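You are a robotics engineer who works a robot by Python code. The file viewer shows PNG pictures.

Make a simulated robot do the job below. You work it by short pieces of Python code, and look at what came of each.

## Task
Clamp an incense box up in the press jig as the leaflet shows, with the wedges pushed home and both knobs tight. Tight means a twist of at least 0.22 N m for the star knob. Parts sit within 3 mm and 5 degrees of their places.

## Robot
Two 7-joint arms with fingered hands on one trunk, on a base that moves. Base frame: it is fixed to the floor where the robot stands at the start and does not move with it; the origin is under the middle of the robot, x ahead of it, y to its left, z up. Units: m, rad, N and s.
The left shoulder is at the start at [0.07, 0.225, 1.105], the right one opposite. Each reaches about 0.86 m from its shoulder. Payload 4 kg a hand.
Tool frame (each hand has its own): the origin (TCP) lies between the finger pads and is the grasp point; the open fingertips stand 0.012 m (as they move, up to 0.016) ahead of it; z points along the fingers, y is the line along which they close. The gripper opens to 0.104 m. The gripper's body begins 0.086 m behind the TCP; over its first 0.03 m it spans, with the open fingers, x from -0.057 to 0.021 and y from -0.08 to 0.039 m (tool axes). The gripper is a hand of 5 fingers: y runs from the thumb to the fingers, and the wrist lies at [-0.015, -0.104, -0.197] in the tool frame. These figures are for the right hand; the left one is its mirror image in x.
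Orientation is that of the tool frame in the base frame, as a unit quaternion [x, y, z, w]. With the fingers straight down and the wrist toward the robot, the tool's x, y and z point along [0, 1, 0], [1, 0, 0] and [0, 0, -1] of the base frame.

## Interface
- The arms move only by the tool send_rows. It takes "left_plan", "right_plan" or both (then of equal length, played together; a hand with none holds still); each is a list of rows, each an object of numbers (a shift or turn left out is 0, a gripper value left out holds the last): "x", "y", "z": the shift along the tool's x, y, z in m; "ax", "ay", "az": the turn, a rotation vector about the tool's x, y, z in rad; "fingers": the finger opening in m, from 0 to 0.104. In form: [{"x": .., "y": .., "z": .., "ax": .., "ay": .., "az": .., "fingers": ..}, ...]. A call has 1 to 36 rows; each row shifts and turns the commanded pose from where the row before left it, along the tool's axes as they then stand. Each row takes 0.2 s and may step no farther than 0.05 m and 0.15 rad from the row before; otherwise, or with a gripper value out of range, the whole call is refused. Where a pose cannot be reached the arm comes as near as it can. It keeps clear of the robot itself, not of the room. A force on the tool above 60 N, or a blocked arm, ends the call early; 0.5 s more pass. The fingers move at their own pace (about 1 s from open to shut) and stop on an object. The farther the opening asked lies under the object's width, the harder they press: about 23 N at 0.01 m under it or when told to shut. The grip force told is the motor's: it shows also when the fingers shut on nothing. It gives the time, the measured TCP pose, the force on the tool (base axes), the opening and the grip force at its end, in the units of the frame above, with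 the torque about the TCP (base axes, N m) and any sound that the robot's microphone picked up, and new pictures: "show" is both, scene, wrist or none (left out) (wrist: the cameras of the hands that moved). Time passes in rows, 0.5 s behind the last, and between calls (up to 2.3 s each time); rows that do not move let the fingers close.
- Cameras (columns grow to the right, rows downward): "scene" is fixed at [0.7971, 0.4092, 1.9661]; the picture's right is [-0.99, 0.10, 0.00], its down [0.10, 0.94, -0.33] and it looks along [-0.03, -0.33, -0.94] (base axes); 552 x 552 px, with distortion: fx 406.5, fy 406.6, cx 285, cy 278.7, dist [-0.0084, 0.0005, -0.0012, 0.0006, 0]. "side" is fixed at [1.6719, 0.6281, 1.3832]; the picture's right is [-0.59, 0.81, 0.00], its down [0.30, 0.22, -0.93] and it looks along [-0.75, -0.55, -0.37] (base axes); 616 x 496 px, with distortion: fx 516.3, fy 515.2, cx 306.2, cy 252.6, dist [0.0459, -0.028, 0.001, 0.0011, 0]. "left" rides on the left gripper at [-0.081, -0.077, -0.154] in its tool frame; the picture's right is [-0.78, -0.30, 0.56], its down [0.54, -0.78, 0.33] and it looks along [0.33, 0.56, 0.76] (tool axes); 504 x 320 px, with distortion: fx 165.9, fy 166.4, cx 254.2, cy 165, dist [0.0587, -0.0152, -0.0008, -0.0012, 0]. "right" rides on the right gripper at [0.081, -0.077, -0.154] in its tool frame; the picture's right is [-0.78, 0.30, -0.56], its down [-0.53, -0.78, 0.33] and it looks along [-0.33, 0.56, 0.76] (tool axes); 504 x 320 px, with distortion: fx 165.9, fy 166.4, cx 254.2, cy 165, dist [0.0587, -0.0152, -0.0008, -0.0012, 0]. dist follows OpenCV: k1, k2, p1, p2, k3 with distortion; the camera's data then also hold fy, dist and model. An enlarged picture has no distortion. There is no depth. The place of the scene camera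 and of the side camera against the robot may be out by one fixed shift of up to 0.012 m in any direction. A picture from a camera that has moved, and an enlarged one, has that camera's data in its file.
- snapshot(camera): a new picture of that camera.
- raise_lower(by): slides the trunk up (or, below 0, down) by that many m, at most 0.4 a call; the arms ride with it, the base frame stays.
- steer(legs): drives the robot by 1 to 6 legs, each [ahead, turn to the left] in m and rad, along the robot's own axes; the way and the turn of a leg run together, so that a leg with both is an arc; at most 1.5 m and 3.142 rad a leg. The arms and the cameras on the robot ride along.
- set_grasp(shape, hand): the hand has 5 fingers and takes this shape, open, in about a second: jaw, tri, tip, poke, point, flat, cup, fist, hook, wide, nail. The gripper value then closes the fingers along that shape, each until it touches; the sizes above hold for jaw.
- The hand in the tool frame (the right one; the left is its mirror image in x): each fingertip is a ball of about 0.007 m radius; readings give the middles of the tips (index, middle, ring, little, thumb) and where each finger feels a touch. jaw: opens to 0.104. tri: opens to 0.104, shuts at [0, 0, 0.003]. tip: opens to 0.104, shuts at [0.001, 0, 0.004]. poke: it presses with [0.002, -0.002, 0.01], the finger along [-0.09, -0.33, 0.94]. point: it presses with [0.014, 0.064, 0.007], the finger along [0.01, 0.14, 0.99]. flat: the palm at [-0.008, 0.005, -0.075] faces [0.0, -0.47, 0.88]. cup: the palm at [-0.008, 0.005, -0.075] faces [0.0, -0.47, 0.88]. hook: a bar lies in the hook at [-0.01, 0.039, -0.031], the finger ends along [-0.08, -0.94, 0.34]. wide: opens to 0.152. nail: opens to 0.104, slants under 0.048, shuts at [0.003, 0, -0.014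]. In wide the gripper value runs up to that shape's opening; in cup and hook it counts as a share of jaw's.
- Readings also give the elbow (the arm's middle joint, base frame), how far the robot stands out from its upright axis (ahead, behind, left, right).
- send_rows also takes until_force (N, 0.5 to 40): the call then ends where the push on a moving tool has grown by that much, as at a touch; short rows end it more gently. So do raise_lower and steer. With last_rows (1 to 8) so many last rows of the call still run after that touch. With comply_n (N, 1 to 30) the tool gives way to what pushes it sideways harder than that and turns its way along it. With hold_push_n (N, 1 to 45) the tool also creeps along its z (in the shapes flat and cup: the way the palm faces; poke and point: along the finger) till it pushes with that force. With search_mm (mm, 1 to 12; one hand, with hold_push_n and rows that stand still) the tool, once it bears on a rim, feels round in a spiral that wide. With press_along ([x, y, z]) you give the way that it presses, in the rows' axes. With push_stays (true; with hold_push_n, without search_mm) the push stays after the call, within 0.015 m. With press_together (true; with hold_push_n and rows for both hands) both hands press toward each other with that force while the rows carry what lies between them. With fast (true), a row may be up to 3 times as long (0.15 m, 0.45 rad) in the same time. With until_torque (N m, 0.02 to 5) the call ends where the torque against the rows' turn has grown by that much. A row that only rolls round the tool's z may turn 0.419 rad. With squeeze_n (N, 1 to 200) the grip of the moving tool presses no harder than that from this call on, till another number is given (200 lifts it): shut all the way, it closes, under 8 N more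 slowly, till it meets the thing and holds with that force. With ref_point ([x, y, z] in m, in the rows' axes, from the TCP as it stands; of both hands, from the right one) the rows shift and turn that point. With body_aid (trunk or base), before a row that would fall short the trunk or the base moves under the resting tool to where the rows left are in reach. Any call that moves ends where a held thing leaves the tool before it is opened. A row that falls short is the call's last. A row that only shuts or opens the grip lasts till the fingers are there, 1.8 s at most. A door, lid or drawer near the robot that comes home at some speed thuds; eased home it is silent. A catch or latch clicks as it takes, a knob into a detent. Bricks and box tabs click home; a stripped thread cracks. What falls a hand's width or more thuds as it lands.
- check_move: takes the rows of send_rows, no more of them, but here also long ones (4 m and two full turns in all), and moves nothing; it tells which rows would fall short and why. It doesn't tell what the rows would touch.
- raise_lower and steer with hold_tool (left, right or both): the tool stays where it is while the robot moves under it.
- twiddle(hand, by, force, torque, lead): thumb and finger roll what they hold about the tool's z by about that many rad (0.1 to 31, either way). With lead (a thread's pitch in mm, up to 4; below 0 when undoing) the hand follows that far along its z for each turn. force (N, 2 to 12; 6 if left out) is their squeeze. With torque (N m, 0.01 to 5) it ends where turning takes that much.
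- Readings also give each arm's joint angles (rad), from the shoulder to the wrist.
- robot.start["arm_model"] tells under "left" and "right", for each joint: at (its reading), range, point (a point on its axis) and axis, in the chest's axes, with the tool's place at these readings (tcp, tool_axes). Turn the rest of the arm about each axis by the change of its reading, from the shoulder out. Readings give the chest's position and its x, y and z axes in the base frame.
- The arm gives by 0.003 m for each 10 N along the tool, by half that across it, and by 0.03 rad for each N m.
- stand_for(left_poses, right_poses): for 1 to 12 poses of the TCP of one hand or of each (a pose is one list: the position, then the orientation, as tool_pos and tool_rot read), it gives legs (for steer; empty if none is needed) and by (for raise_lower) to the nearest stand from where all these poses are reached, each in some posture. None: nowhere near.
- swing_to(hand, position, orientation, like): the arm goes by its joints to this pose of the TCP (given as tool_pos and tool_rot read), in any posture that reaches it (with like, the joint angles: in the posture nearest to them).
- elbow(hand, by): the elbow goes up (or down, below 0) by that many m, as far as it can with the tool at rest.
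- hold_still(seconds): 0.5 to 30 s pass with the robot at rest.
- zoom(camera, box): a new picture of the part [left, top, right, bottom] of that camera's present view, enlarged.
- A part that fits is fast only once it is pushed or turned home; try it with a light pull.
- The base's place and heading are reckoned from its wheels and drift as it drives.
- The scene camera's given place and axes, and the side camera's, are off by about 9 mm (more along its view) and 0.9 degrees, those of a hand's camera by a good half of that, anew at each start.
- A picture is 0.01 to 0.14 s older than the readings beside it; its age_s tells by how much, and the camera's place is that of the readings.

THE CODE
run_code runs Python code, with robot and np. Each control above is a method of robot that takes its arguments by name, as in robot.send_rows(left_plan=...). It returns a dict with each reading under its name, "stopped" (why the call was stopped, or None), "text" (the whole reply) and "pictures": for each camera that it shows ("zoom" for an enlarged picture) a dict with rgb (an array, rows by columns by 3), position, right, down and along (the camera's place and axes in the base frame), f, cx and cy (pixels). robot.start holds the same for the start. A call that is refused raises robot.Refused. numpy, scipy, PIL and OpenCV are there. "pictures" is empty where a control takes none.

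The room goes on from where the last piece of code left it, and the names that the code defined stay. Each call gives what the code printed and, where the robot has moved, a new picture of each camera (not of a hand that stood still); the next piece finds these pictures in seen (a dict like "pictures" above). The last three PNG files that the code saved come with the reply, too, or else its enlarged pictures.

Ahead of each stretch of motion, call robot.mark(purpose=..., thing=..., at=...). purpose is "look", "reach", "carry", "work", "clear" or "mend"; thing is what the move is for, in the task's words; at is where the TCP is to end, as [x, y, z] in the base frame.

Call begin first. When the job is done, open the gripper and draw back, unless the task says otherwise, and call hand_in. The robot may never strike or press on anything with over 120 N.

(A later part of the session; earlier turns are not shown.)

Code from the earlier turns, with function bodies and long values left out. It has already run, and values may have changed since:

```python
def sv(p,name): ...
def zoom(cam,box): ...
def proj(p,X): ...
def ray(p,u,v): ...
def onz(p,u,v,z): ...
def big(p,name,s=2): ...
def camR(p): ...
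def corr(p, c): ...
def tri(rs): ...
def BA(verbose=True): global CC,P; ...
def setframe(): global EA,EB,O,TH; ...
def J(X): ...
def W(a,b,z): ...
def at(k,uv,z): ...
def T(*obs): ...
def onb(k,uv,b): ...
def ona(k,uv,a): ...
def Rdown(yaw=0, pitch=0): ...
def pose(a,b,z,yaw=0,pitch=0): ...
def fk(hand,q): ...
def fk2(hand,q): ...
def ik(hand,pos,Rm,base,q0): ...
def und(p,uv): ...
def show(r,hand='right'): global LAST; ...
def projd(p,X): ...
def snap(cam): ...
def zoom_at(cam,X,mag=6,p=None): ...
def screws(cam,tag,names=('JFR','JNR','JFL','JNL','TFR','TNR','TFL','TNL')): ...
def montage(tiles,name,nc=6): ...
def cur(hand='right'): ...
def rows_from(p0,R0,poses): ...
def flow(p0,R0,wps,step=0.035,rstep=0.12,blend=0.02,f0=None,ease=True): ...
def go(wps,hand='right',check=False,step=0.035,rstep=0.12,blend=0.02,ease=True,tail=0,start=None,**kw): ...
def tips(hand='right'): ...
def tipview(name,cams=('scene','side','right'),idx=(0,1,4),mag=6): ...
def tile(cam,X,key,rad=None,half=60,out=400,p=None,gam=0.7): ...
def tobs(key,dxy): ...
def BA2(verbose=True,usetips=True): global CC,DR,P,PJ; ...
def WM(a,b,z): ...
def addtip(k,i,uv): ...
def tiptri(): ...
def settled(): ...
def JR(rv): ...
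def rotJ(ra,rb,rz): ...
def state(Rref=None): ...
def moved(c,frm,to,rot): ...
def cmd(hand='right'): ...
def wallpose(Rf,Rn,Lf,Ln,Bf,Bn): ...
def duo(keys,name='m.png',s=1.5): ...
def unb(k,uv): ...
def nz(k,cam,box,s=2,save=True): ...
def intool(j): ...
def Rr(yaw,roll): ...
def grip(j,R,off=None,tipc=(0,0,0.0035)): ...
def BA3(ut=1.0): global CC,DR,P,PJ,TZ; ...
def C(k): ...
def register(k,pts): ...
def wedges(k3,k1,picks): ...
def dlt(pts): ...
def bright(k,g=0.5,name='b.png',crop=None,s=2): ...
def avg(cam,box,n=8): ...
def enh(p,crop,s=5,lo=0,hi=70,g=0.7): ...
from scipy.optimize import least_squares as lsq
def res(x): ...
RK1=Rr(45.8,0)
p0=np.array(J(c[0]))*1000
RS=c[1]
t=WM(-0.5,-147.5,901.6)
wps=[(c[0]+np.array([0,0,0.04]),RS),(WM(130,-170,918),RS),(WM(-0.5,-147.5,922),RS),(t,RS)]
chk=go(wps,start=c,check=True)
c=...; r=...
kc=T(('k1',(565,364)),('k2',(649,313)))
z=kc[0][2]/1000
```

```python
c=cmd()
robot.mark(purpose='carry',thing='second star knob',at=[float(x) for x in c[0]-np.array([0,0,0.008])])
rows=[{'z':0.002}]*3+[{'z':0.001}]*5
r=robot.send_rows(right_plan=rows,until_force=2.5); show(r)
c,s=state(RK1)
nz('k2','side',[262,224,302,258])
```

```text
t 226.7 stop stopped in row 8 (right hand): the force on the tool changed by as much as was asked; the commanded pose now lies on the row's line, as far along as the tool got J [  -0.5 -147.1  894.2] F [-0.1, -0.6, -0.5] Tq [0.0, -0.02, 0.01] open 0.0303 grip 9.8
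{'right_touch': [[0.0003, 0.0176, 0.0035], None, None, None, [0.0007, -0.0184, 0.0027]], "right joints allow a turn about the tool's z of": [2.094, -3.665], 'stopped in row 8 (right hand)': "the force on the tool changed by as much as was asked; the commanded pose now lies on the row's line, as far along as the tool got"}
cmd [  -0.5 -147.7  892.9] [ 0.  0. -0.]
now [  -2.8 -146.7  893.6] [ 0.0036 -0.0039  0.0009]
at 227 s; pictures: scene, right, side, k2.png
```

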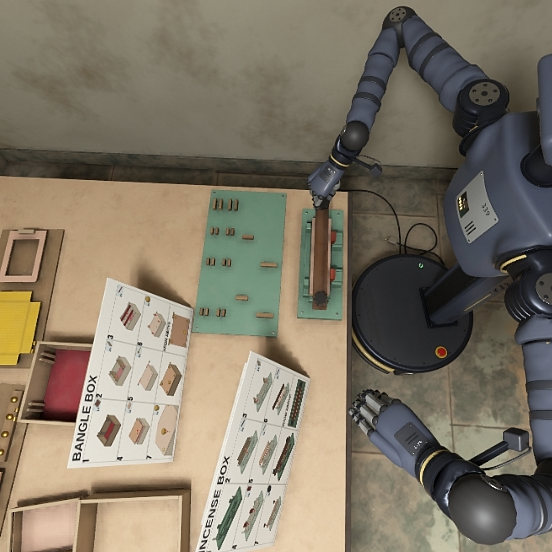

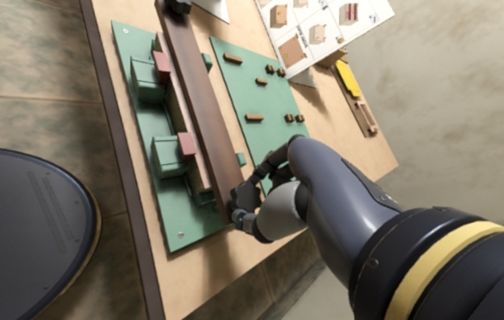

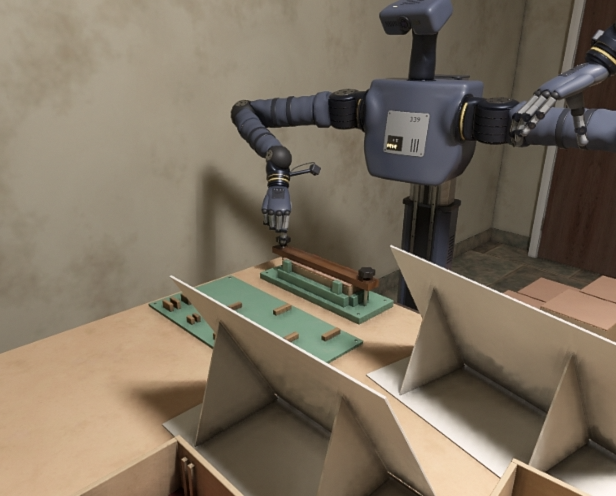

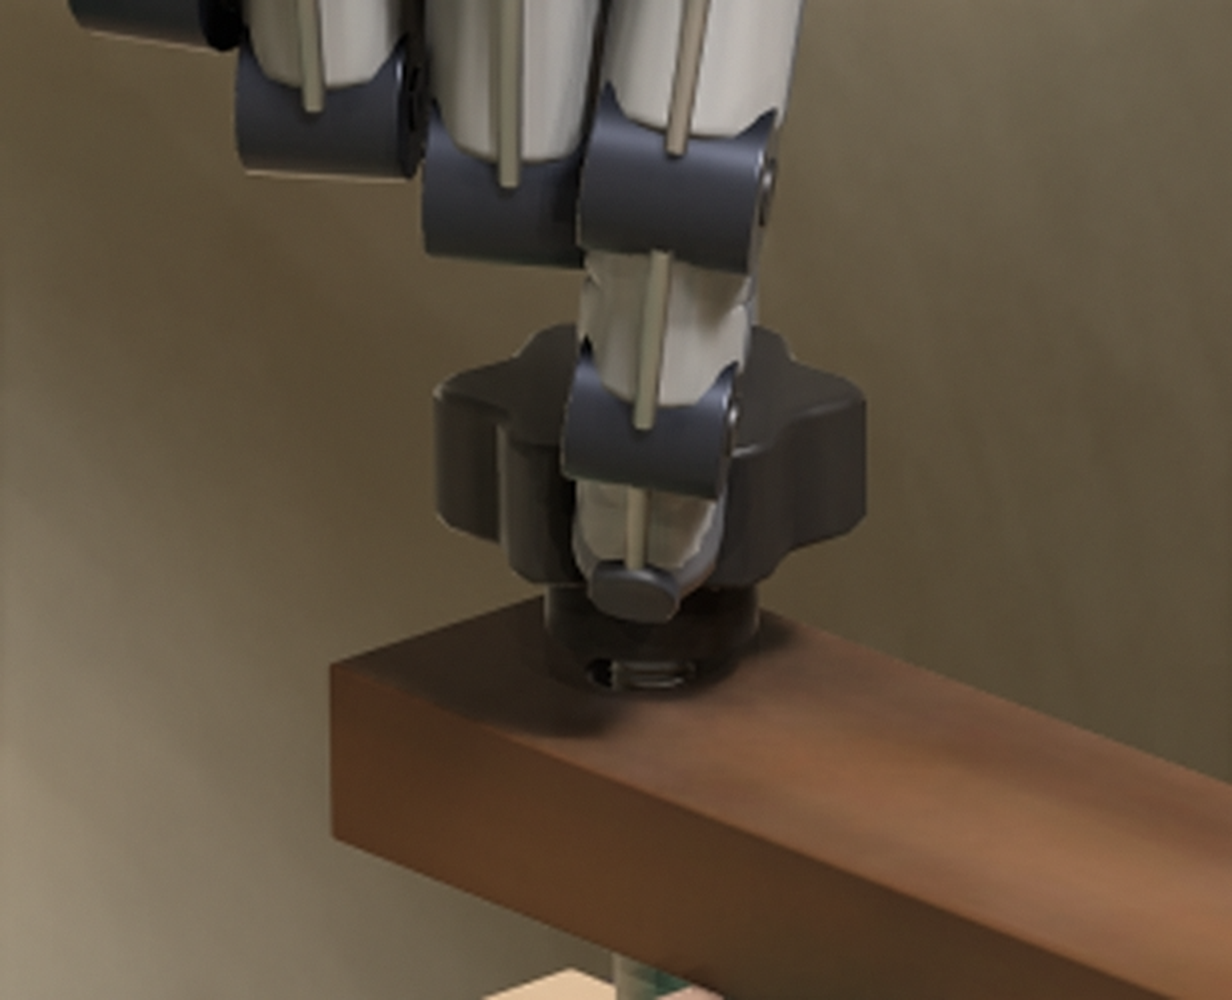

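```python
robot.mark(purpose='work',thing='second star knob',at=[float(x) for x in WM(-0.5,-147.7,889.5)])
r=robot.twiddle(hand='right',by=17.0,force=6,torque=0.1,lead=1.25); show(r)
print(r['right_fingertips'], r['right_opening'])
c,s=state(RK1)
nz('k2','side',[262,224,302,258]); nz('k1','scene',[303,188,343,228]); nz('e5','side',[266,222,382,315])
```

```text
t 278.2 stop None J [   0.4 -146.9  891.3] F [-0.6, 0.0, 0.1] Tq [0.01, 0.02, 0.01] open 0.0356 grip 0.0
{'right_touch': [None, None, None, None, [-0.0078, -0.0196, 0.0023]], 'fingers rolled': 16.982, 'strokes': 26}
[[0.0087, 0.0255, 0.0051], [-0.0078, -0.003, -0.0509], [-0.0241, -0.0058, -0.0591], [-0.0368, -0.007, -0.0653], [-0.0091, -0.0272, 0.0022]] 0.0356
cmd [   0.2 -148.1  889.9] [-0.0009 -0.      0.0002]
now [  -1.1 -145.9  891.2] [ 0.0029 -0.0023  0.0008]
at 278 s; pictures: scene, right, side, k2.png, k1.png, e5.png
```

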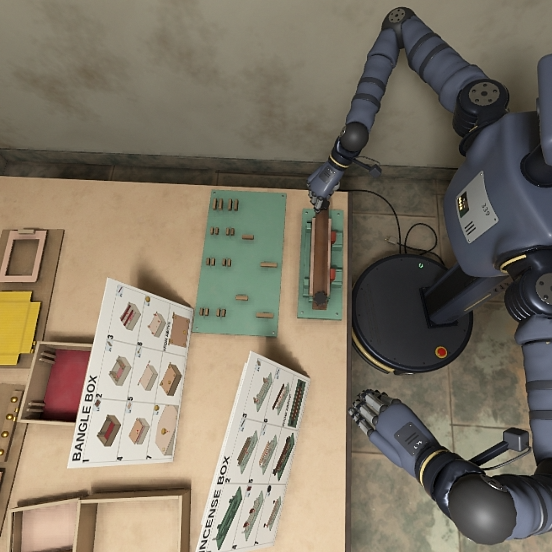

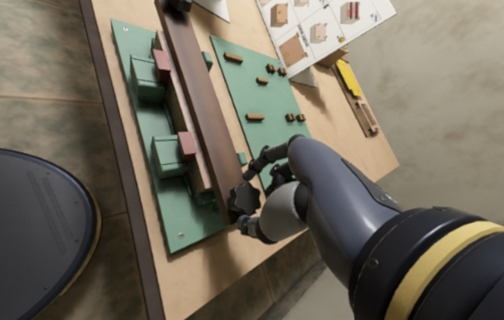

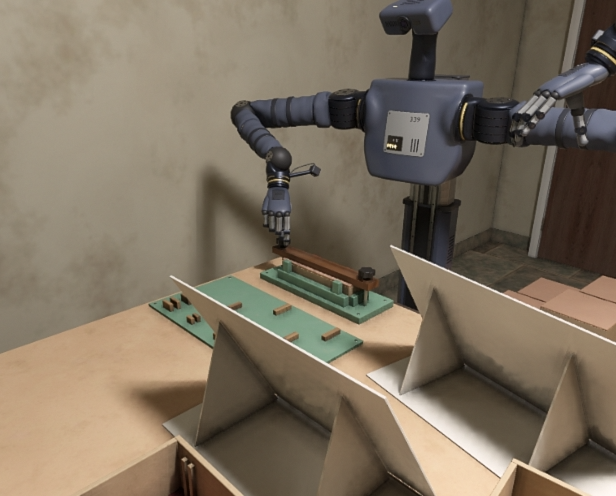

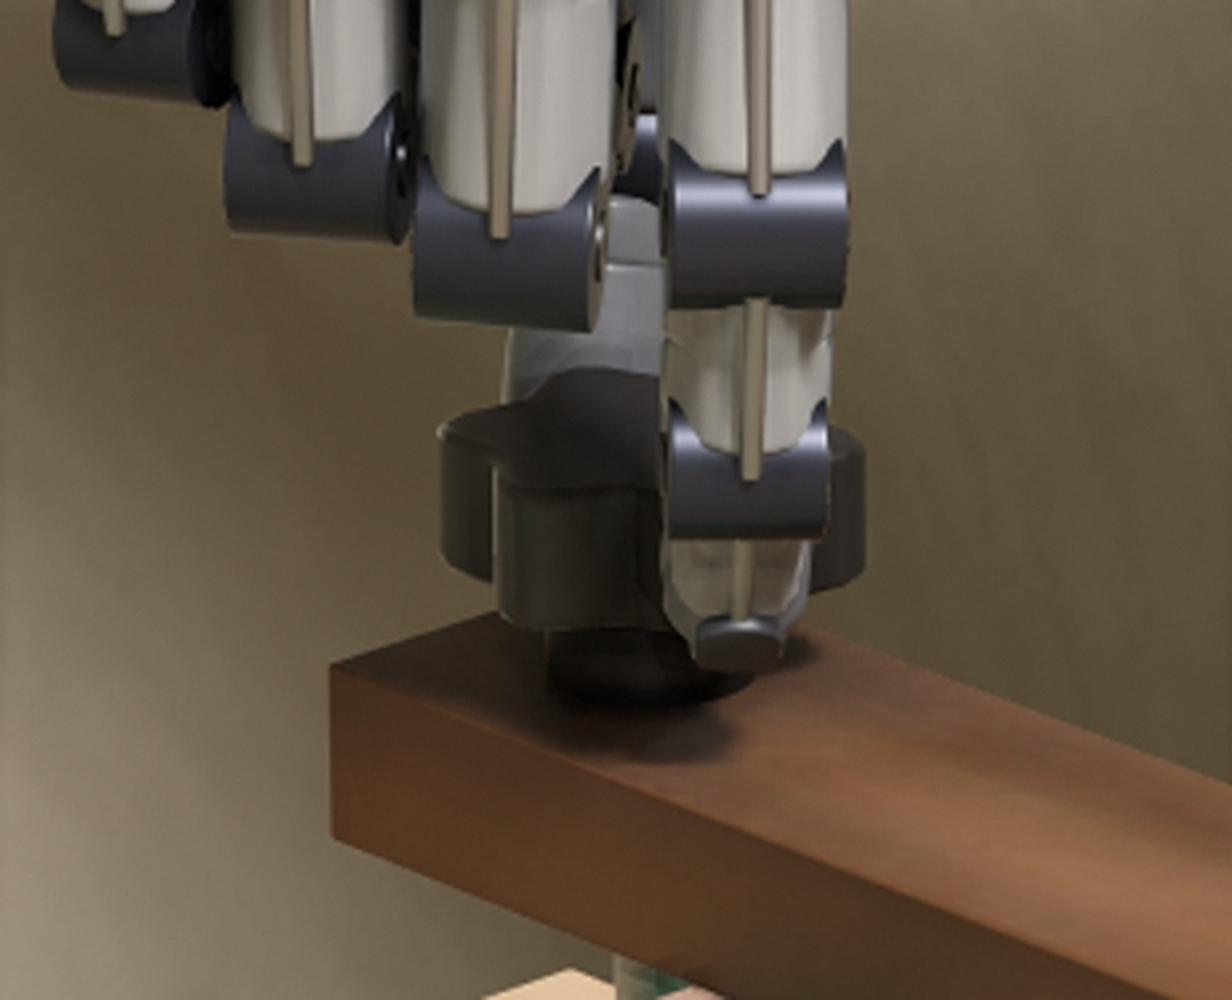

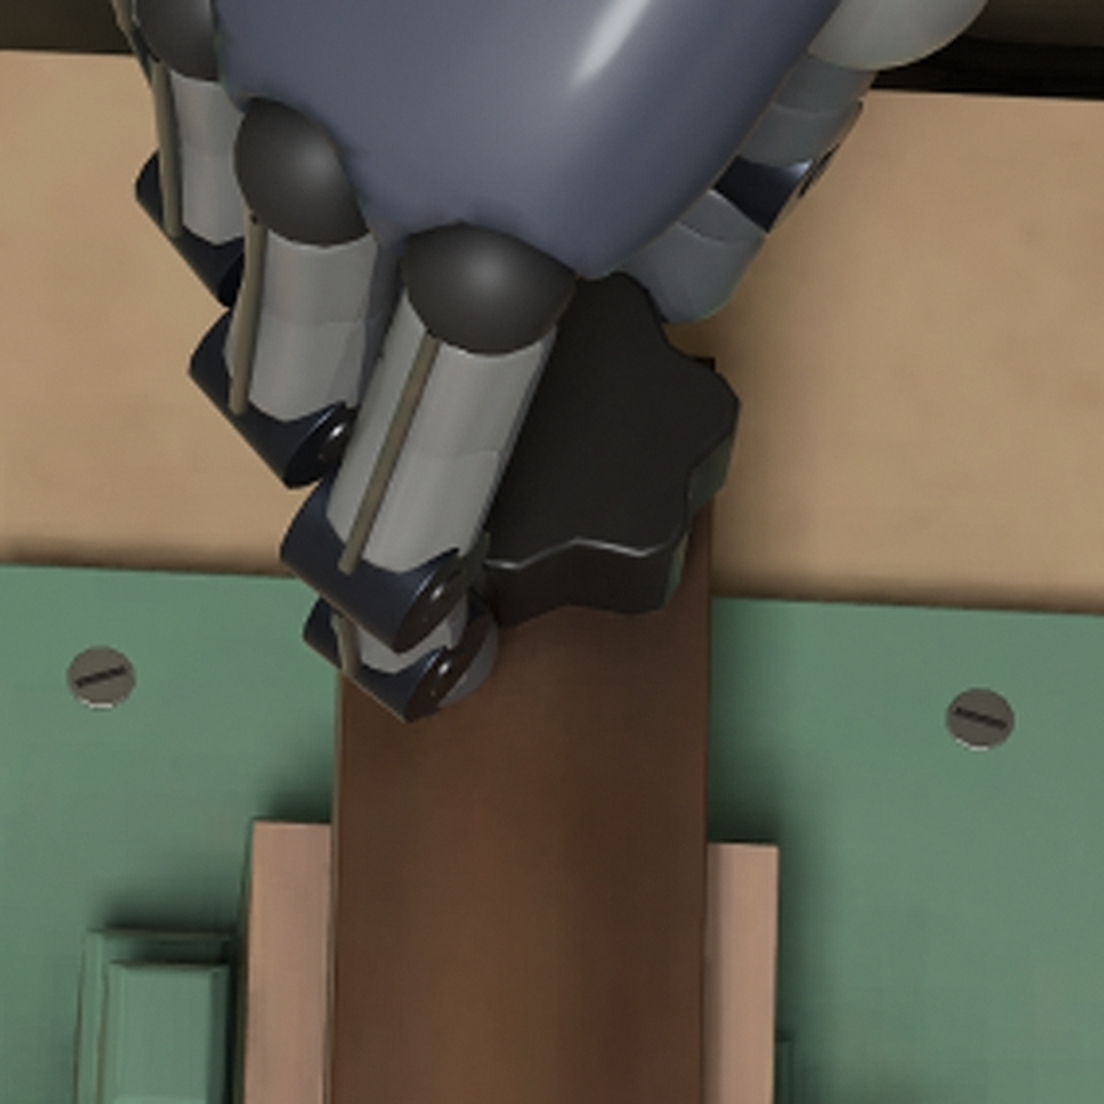

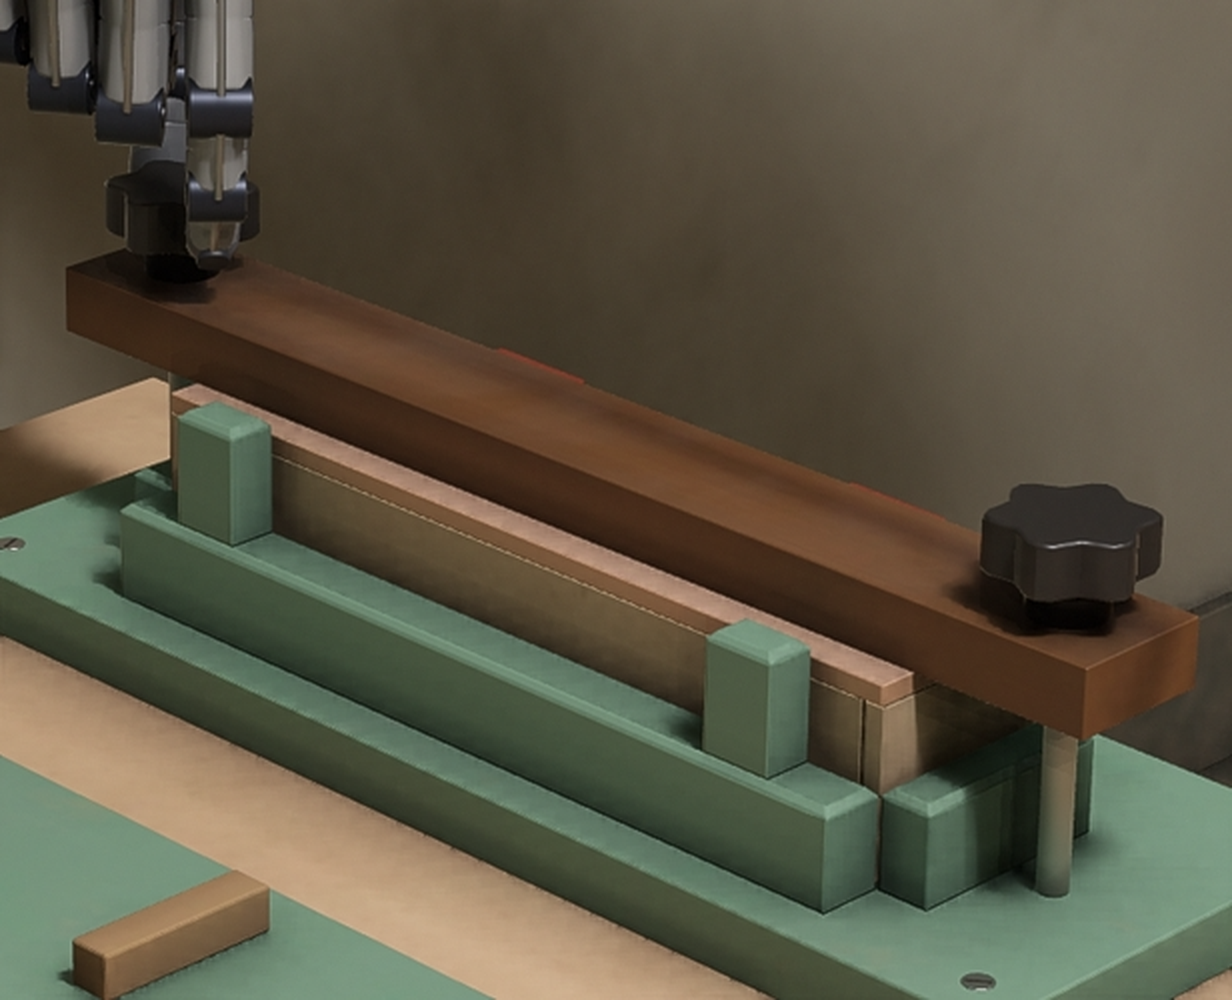

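```python
r=robot.twiddle(hand='right',by=6.0,force=10,torque=0.33,lead=1.25); show(r)
print(r['text'][r['text'].find('right_tool_pos'):])
c,s=state(RK1)
nz('k2','side',[262,224,302,258]); nz('k1','scene',[303,188,343,228]); nz('e5','side',[266,222,382,315])
```

```text
t 309.9 stop the twist at the wrist rose to the torque asked for J [   0.7 -145.7  888.6] F [-0.5, -0.7, -1.0] Tq [-0.03, -0.02, 0.02] open 0.0442 grip 0.1
{'left_mean force': [0.06, -0.05, 0.01], 'right_mean force': [0.14, -0.17, 0.47], 'fingers rolled': 3.822, 'strokes': 7}
right_tool_pos: [0.6307, -0.2008, 0.8886]
right_tool_rot: [0.49, 0.872, 0.002, -0.003]
right_contact_force: [-0.5, -0.7, -1.0]
right_mean force: [0.14, -0.17, 0.47]
right_wrist_torque: [-0.03, -0.02, 0.02]
right_opening: 0.0442
right_gripper_force: 0.1
right_shape: tip
right_fingertips: [[-0.0001, 0.0283, 0.0043], [-0.0087, -0.0038, -0.0473], [-0.025, -0.0074, -0.0549], [-0.0353, -0.008, -0.0619], [-0.0015, -0.0299, 0.0038]]
right_joint angles: [1.211, 1.255, -1.653, 2.335, 0.733, -0.834, 0.803]
right_elbow: [0.4046, -0.5302, 1.1627]
trunk travel left (down, up): [-0.701, 0.239]
robot x, y, heading: [0.2207, -0.0009, -0.003]
stands out: [0.481, 0.27, 0.609, 0.598]
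chest position: [0.22, 0.0001, 1.206]
chest axes: [[1.0, -0.002, -0.0001], [0.002, 1.0, -0.0001], [0.0001, 0.0001, 1.0]]
fingers rolled: 3.822
strokes: 7
stopped: the twist at the wrist rose to the torque asked for
cmd [   0.5 -146.2  888.8] [ 0.0069  0.0028 -0.0843]
now [  -1.  -145.1  889.3] [ 0.0076  0.0025 -0.0862]
at 310 s; pictures: scene, right, side, k2.png, k1.png, e5.png
```

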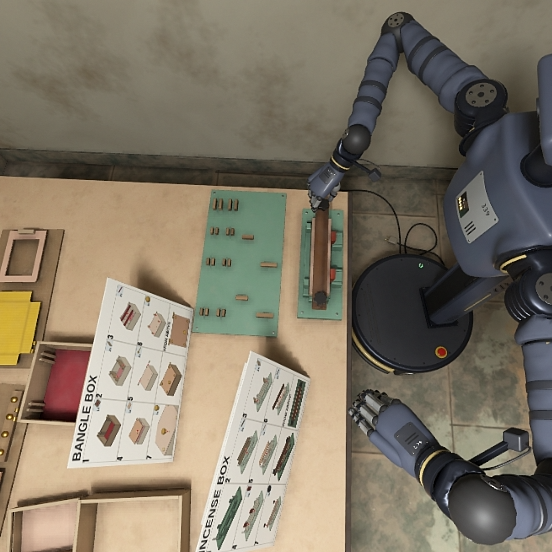

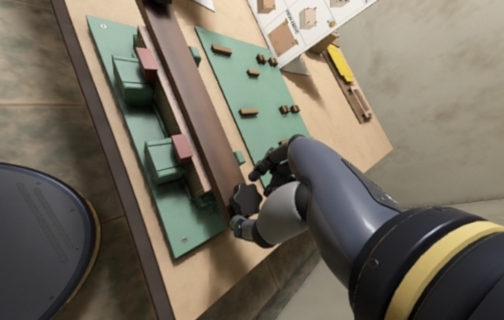

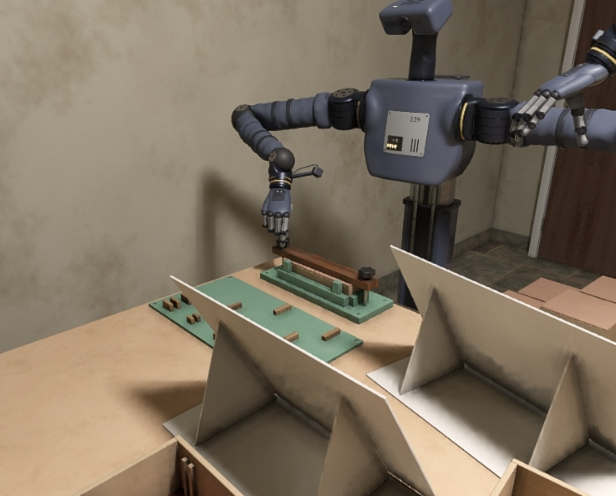

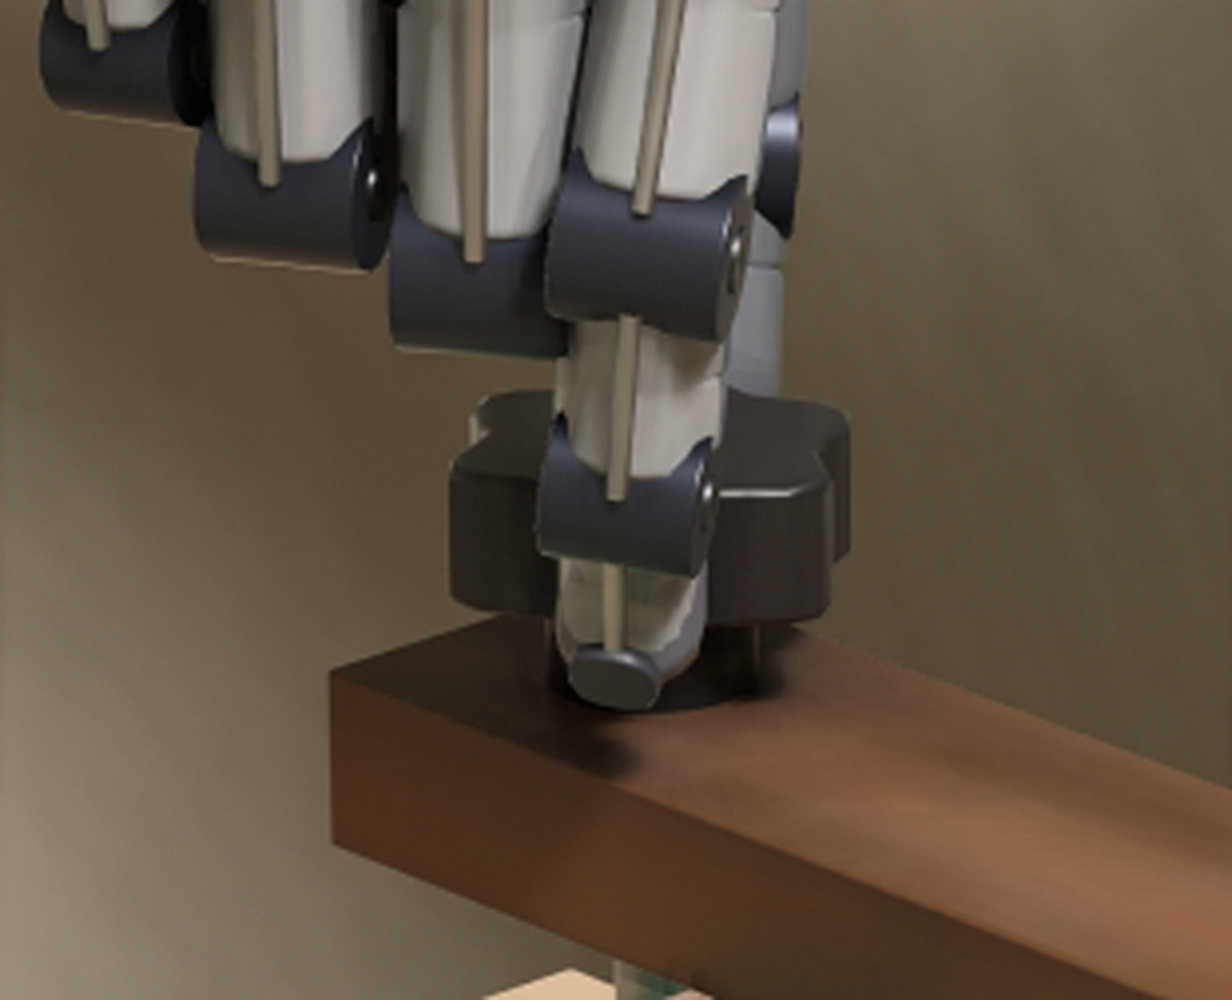

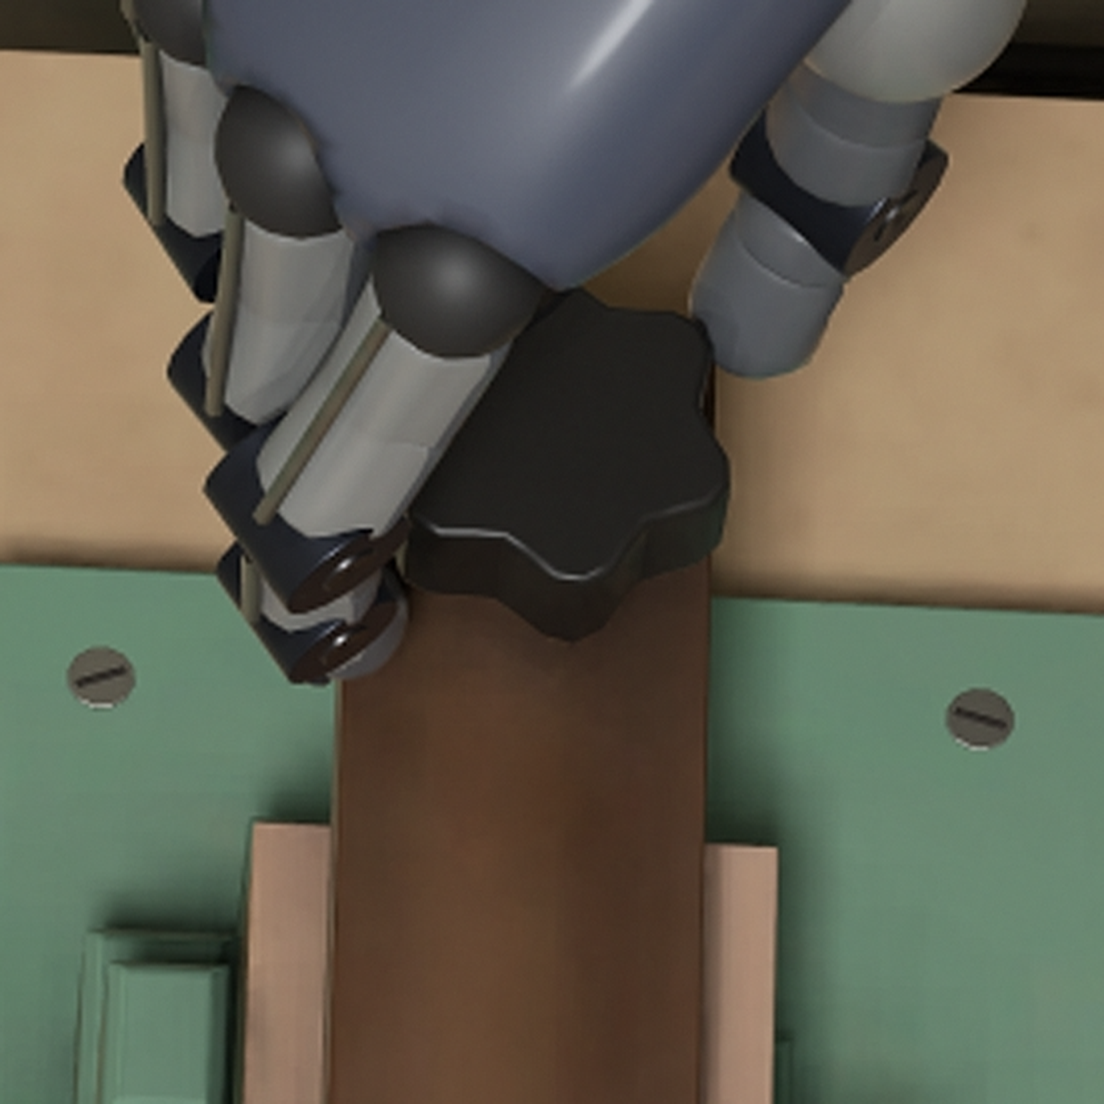

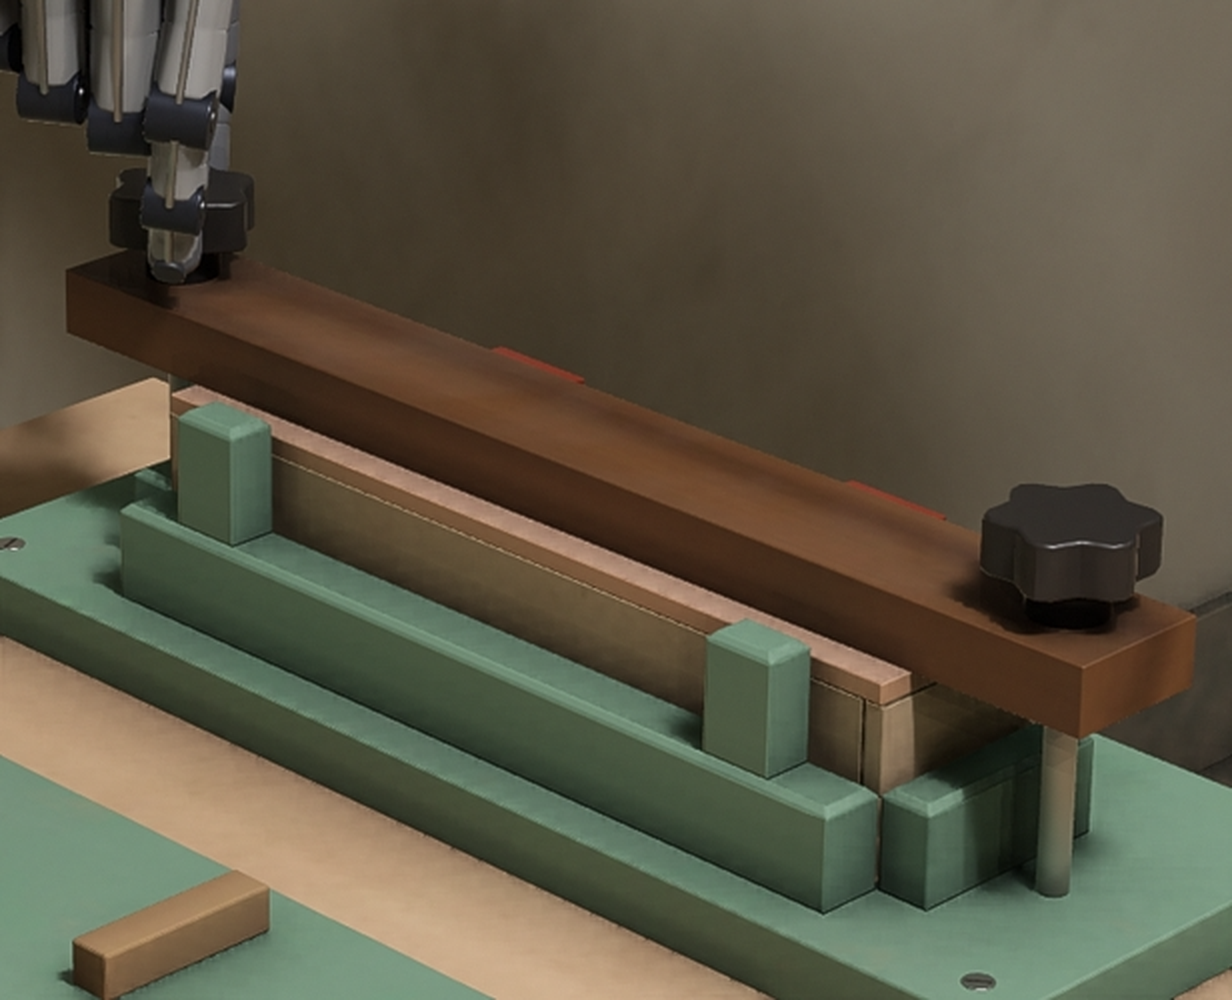

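```python
nz('k1','scene',[305,283,335,313],save=False); nz('k2','side',[350,260,384,287],save=False)
duo(['k1','k2'],s=1.5)
```

```text
{'k1': 0, 'k2': 828}
at 310 s; pictures: m.png
```

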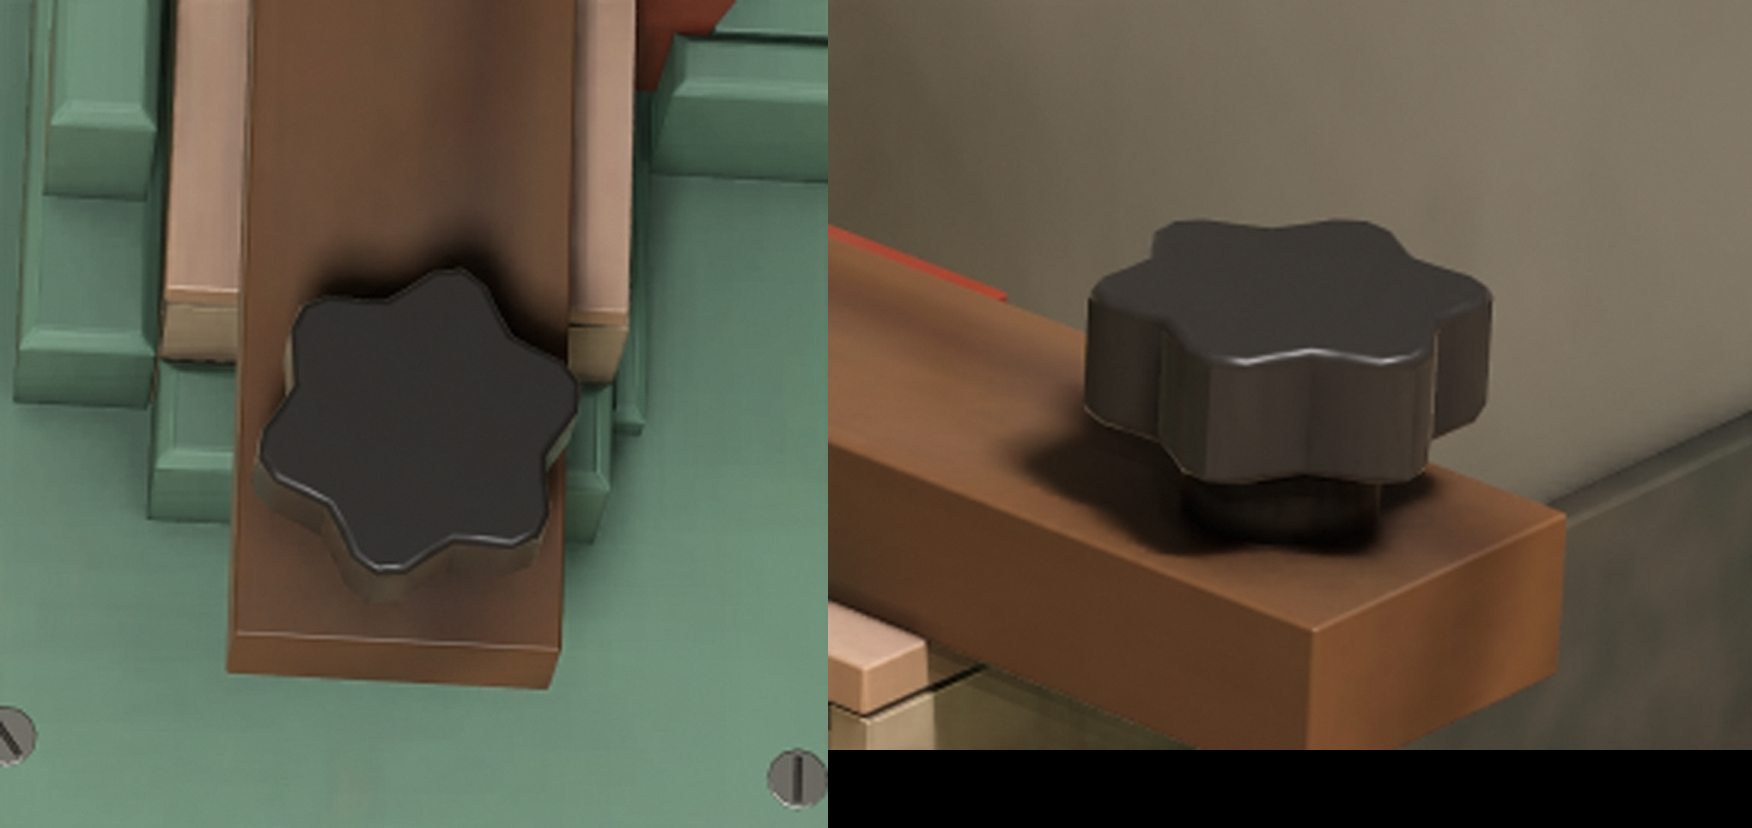

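```python
kc=T(('k1',(418,419)),('k2',(1290,291))); print(kc)
lob=[(258,447),(387,570),(532,535),(579,393),(452,268),(302,303)]
pts=np.array([at('k1',uv,kc[0][2]/1000)[:2] for uv in lob])
def res(x):
    out=[]
    for k,p in enumerate(pts):
        th=np.radians(x[2]+60*k); out+=list(x[:2]+x[3]*np.array([np.cos(th),np.sin(th)])-p)
    return out
o=lsq(res,[0,148,15,19.7]); print(o.x,np.round(o.fun,1))
RL=Rr(float(o.x[2]+30),0)
c=cmd()
t=WM(0.2,148.3,888.6)
wps=[(c[0]+np.array([0,0,0.008]),c[1],0.05),(c[0]+np.array([0,0,0.036]),c[1],0.05),(t+np.array([0,0,0.038]),RL,0.05),(t+np.array([0,0,0.018]),RL,0.05),(t,RL,0.05)]
chk=go(wps,start=c,check=True); print(chk)
if 'every row is in reach' in str(chk) and 30<o.x[2]+30<60:
    robot.mark(purpose='reach',thing='first star knob',at=[float(x) for x in t])
    r=go(wps,start=c,blend=0.016)
    c,s=state(RL)
    print(r['right_fingertips'])
    nz('e3','side',[342,250,392,290]); nz('er','right',[215,160,285,215])
```

```text
(array([ -0.3, 147.8, 890.9]), array([0.2, 0.2]))
[ -0.2287 147.5601  16.3365  19.5837] [-0.3  0.9  1.5  0.  -0.2 -0.2  0.4 -1.2 -1.1  0.2 -0.3  0.3]
every row is in reach
right fingertips at the last pose, as now bent (base frame): [[0.702, 0.107, 0.885], [0.681, 0.08, 0.936], [0.688, 0.065, 0.944], [0.694, 0.056, 0.951], [0.656, 0.071, 0.886]]
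t 313.0 stop None J [ -0.6 147.8 887.3] F [0.5, -0.3, -0.1] Tq [0.02, 0.01, -0.02] open 0.0494 grip 0.2
{"right joints allow a turn about the tool's z of": [2.269, -3.142]}
cmd [  0.1 148.4 889.1] [-0.0005  0.0005  0.0001]
now [ -1.9 148.1 887.5] [ 0.0014 -0.0004 -0.0004]
[[-0.0002, 0.0321, 0.0044], [-0.0087, -0.0038, -0.0473], [-0.025, -0.0074, -0.0549], [-0.0353, -0.008, -0.0619], [-0.0007, -0.0335, 0.0019]]
at 313 s; pictures: scene, right, side, e3.png, er.png
```

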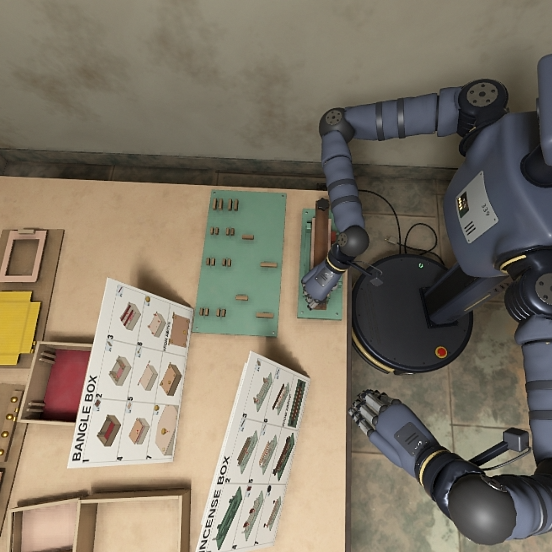

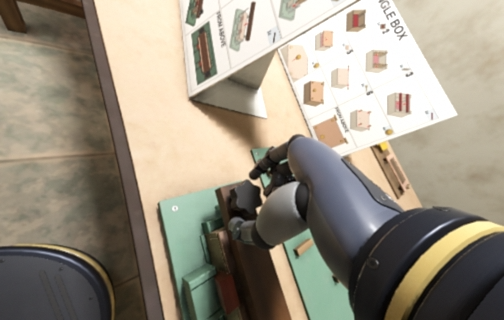

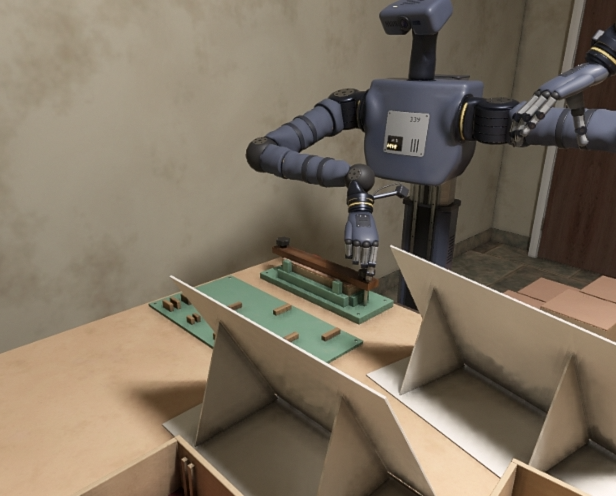

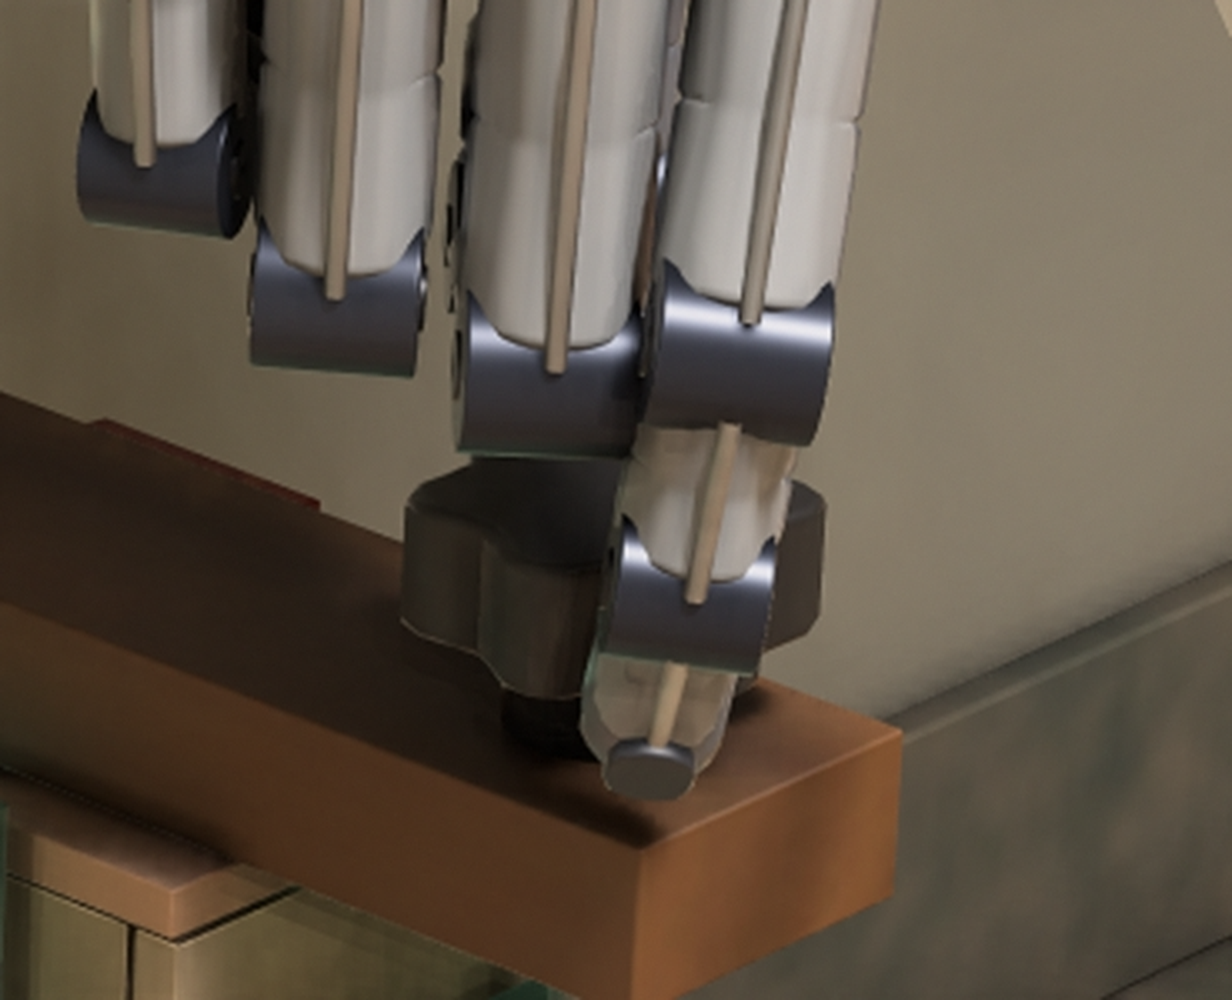

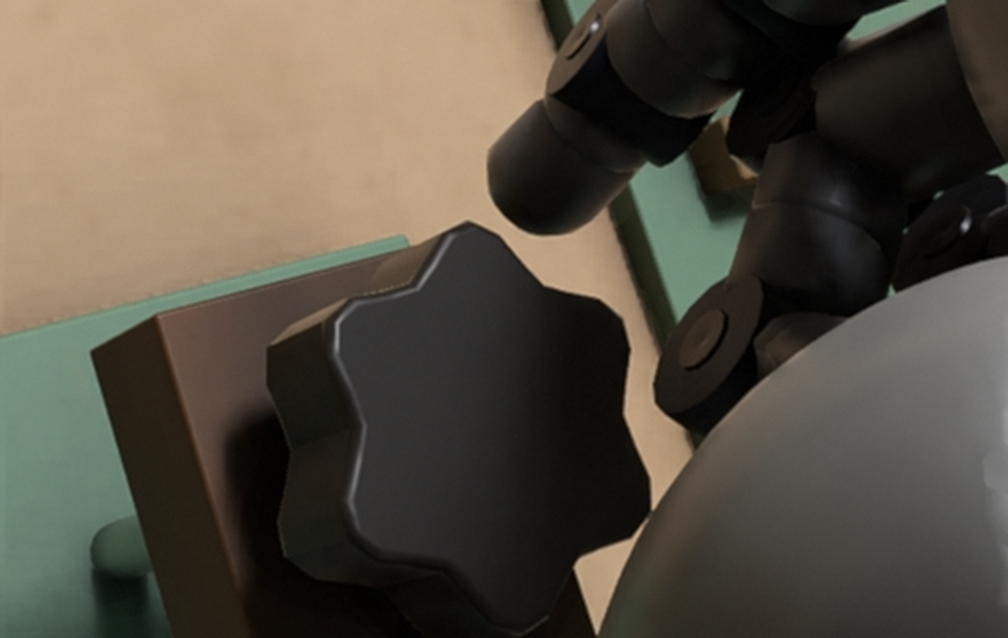

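```python
robot.mark(purpose='work',thing='first star knob',at=[float(x) for x in WM(0.2,148.3,888.2)])
r=robot.twiddle(hand='right',by=6.0,force=10,torque=0.33,lead=1.25); show(r)
print(r['text'][r['text'].find('right_tool_pos'):])
c,s=state(RL)
nz('e3','side',[342,250,392,290]); nz('er','right',[215,160,285,215]); nz('e5','side',[266,222,382,315])
```

```text
t 348.6 stop the twist at the wrist rose to the torque asked for J [  0.8 150.3 887.9] F [0.3, 0.1, -0.3] Tq [-0.01, -0.02, -0.02] open 0.0416 grip 0.0
{'left_mean force': [0.31, 0.14, 0.05], 'right_mean force': [0.1, -0.05, 0.18], 'fingers rolled': 5.323, 'strokes': 10}
right_tool_pos: [0.6801, 0.091, 0.8879]
right_tool_rot: [0.74, 0.673, 0.003, -0.006]
right_contact_force: [0.3, 0.1, -0.3]
right_mean force: [0.1, -0.05, 0.18]
right_wrist_torque: [-0.01, -0.02, -0.02]
right_opening: 0.0416
right_gripper_force: 0.0
right_shape: tip
right_fingertips: [[0.0009, 0.0275, 0.0037], [-0.0084, -0.0037, -0.0469], [-0.0253, -0.0069, -0.0568], [-0.0377, -0.0069, -0.0625], [-0.0014, -0.0283, 0.0026]]
right_joint angles: [1.126, 0.063, -1.529, 1.768, 0.496, -1.752, 1.681]
right_elbow: [0.5898, -0.228, 1.066]
trunk travel left (down, up): [-0.701, 0.239]
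robot x, y, heading: [0.2207, -0.0009, -0.003]
stands out: [0.512, 0.27, 0.61, 0.308]
chest position: [0.22, 0.0003, 1.2061]
chest axes: [[1.0, -0.002, -0.0001], [0.002, 1.0, -0.0002], [0.0001, 0.0002, 1.0]]
fingers rolled: 5.323
strokes: 10
stopped: the twist at the wrist rose to the torque asked for
cmd [  0.9 149.9 887.5] [ 0.0099  0.01   -0.7344]
now [  1.  150.7 887. ] [ 0.0105  0.0095 -0.7373]
at 349 s; pictures: scene, right, side, e3.png, er.png, e5.png
```

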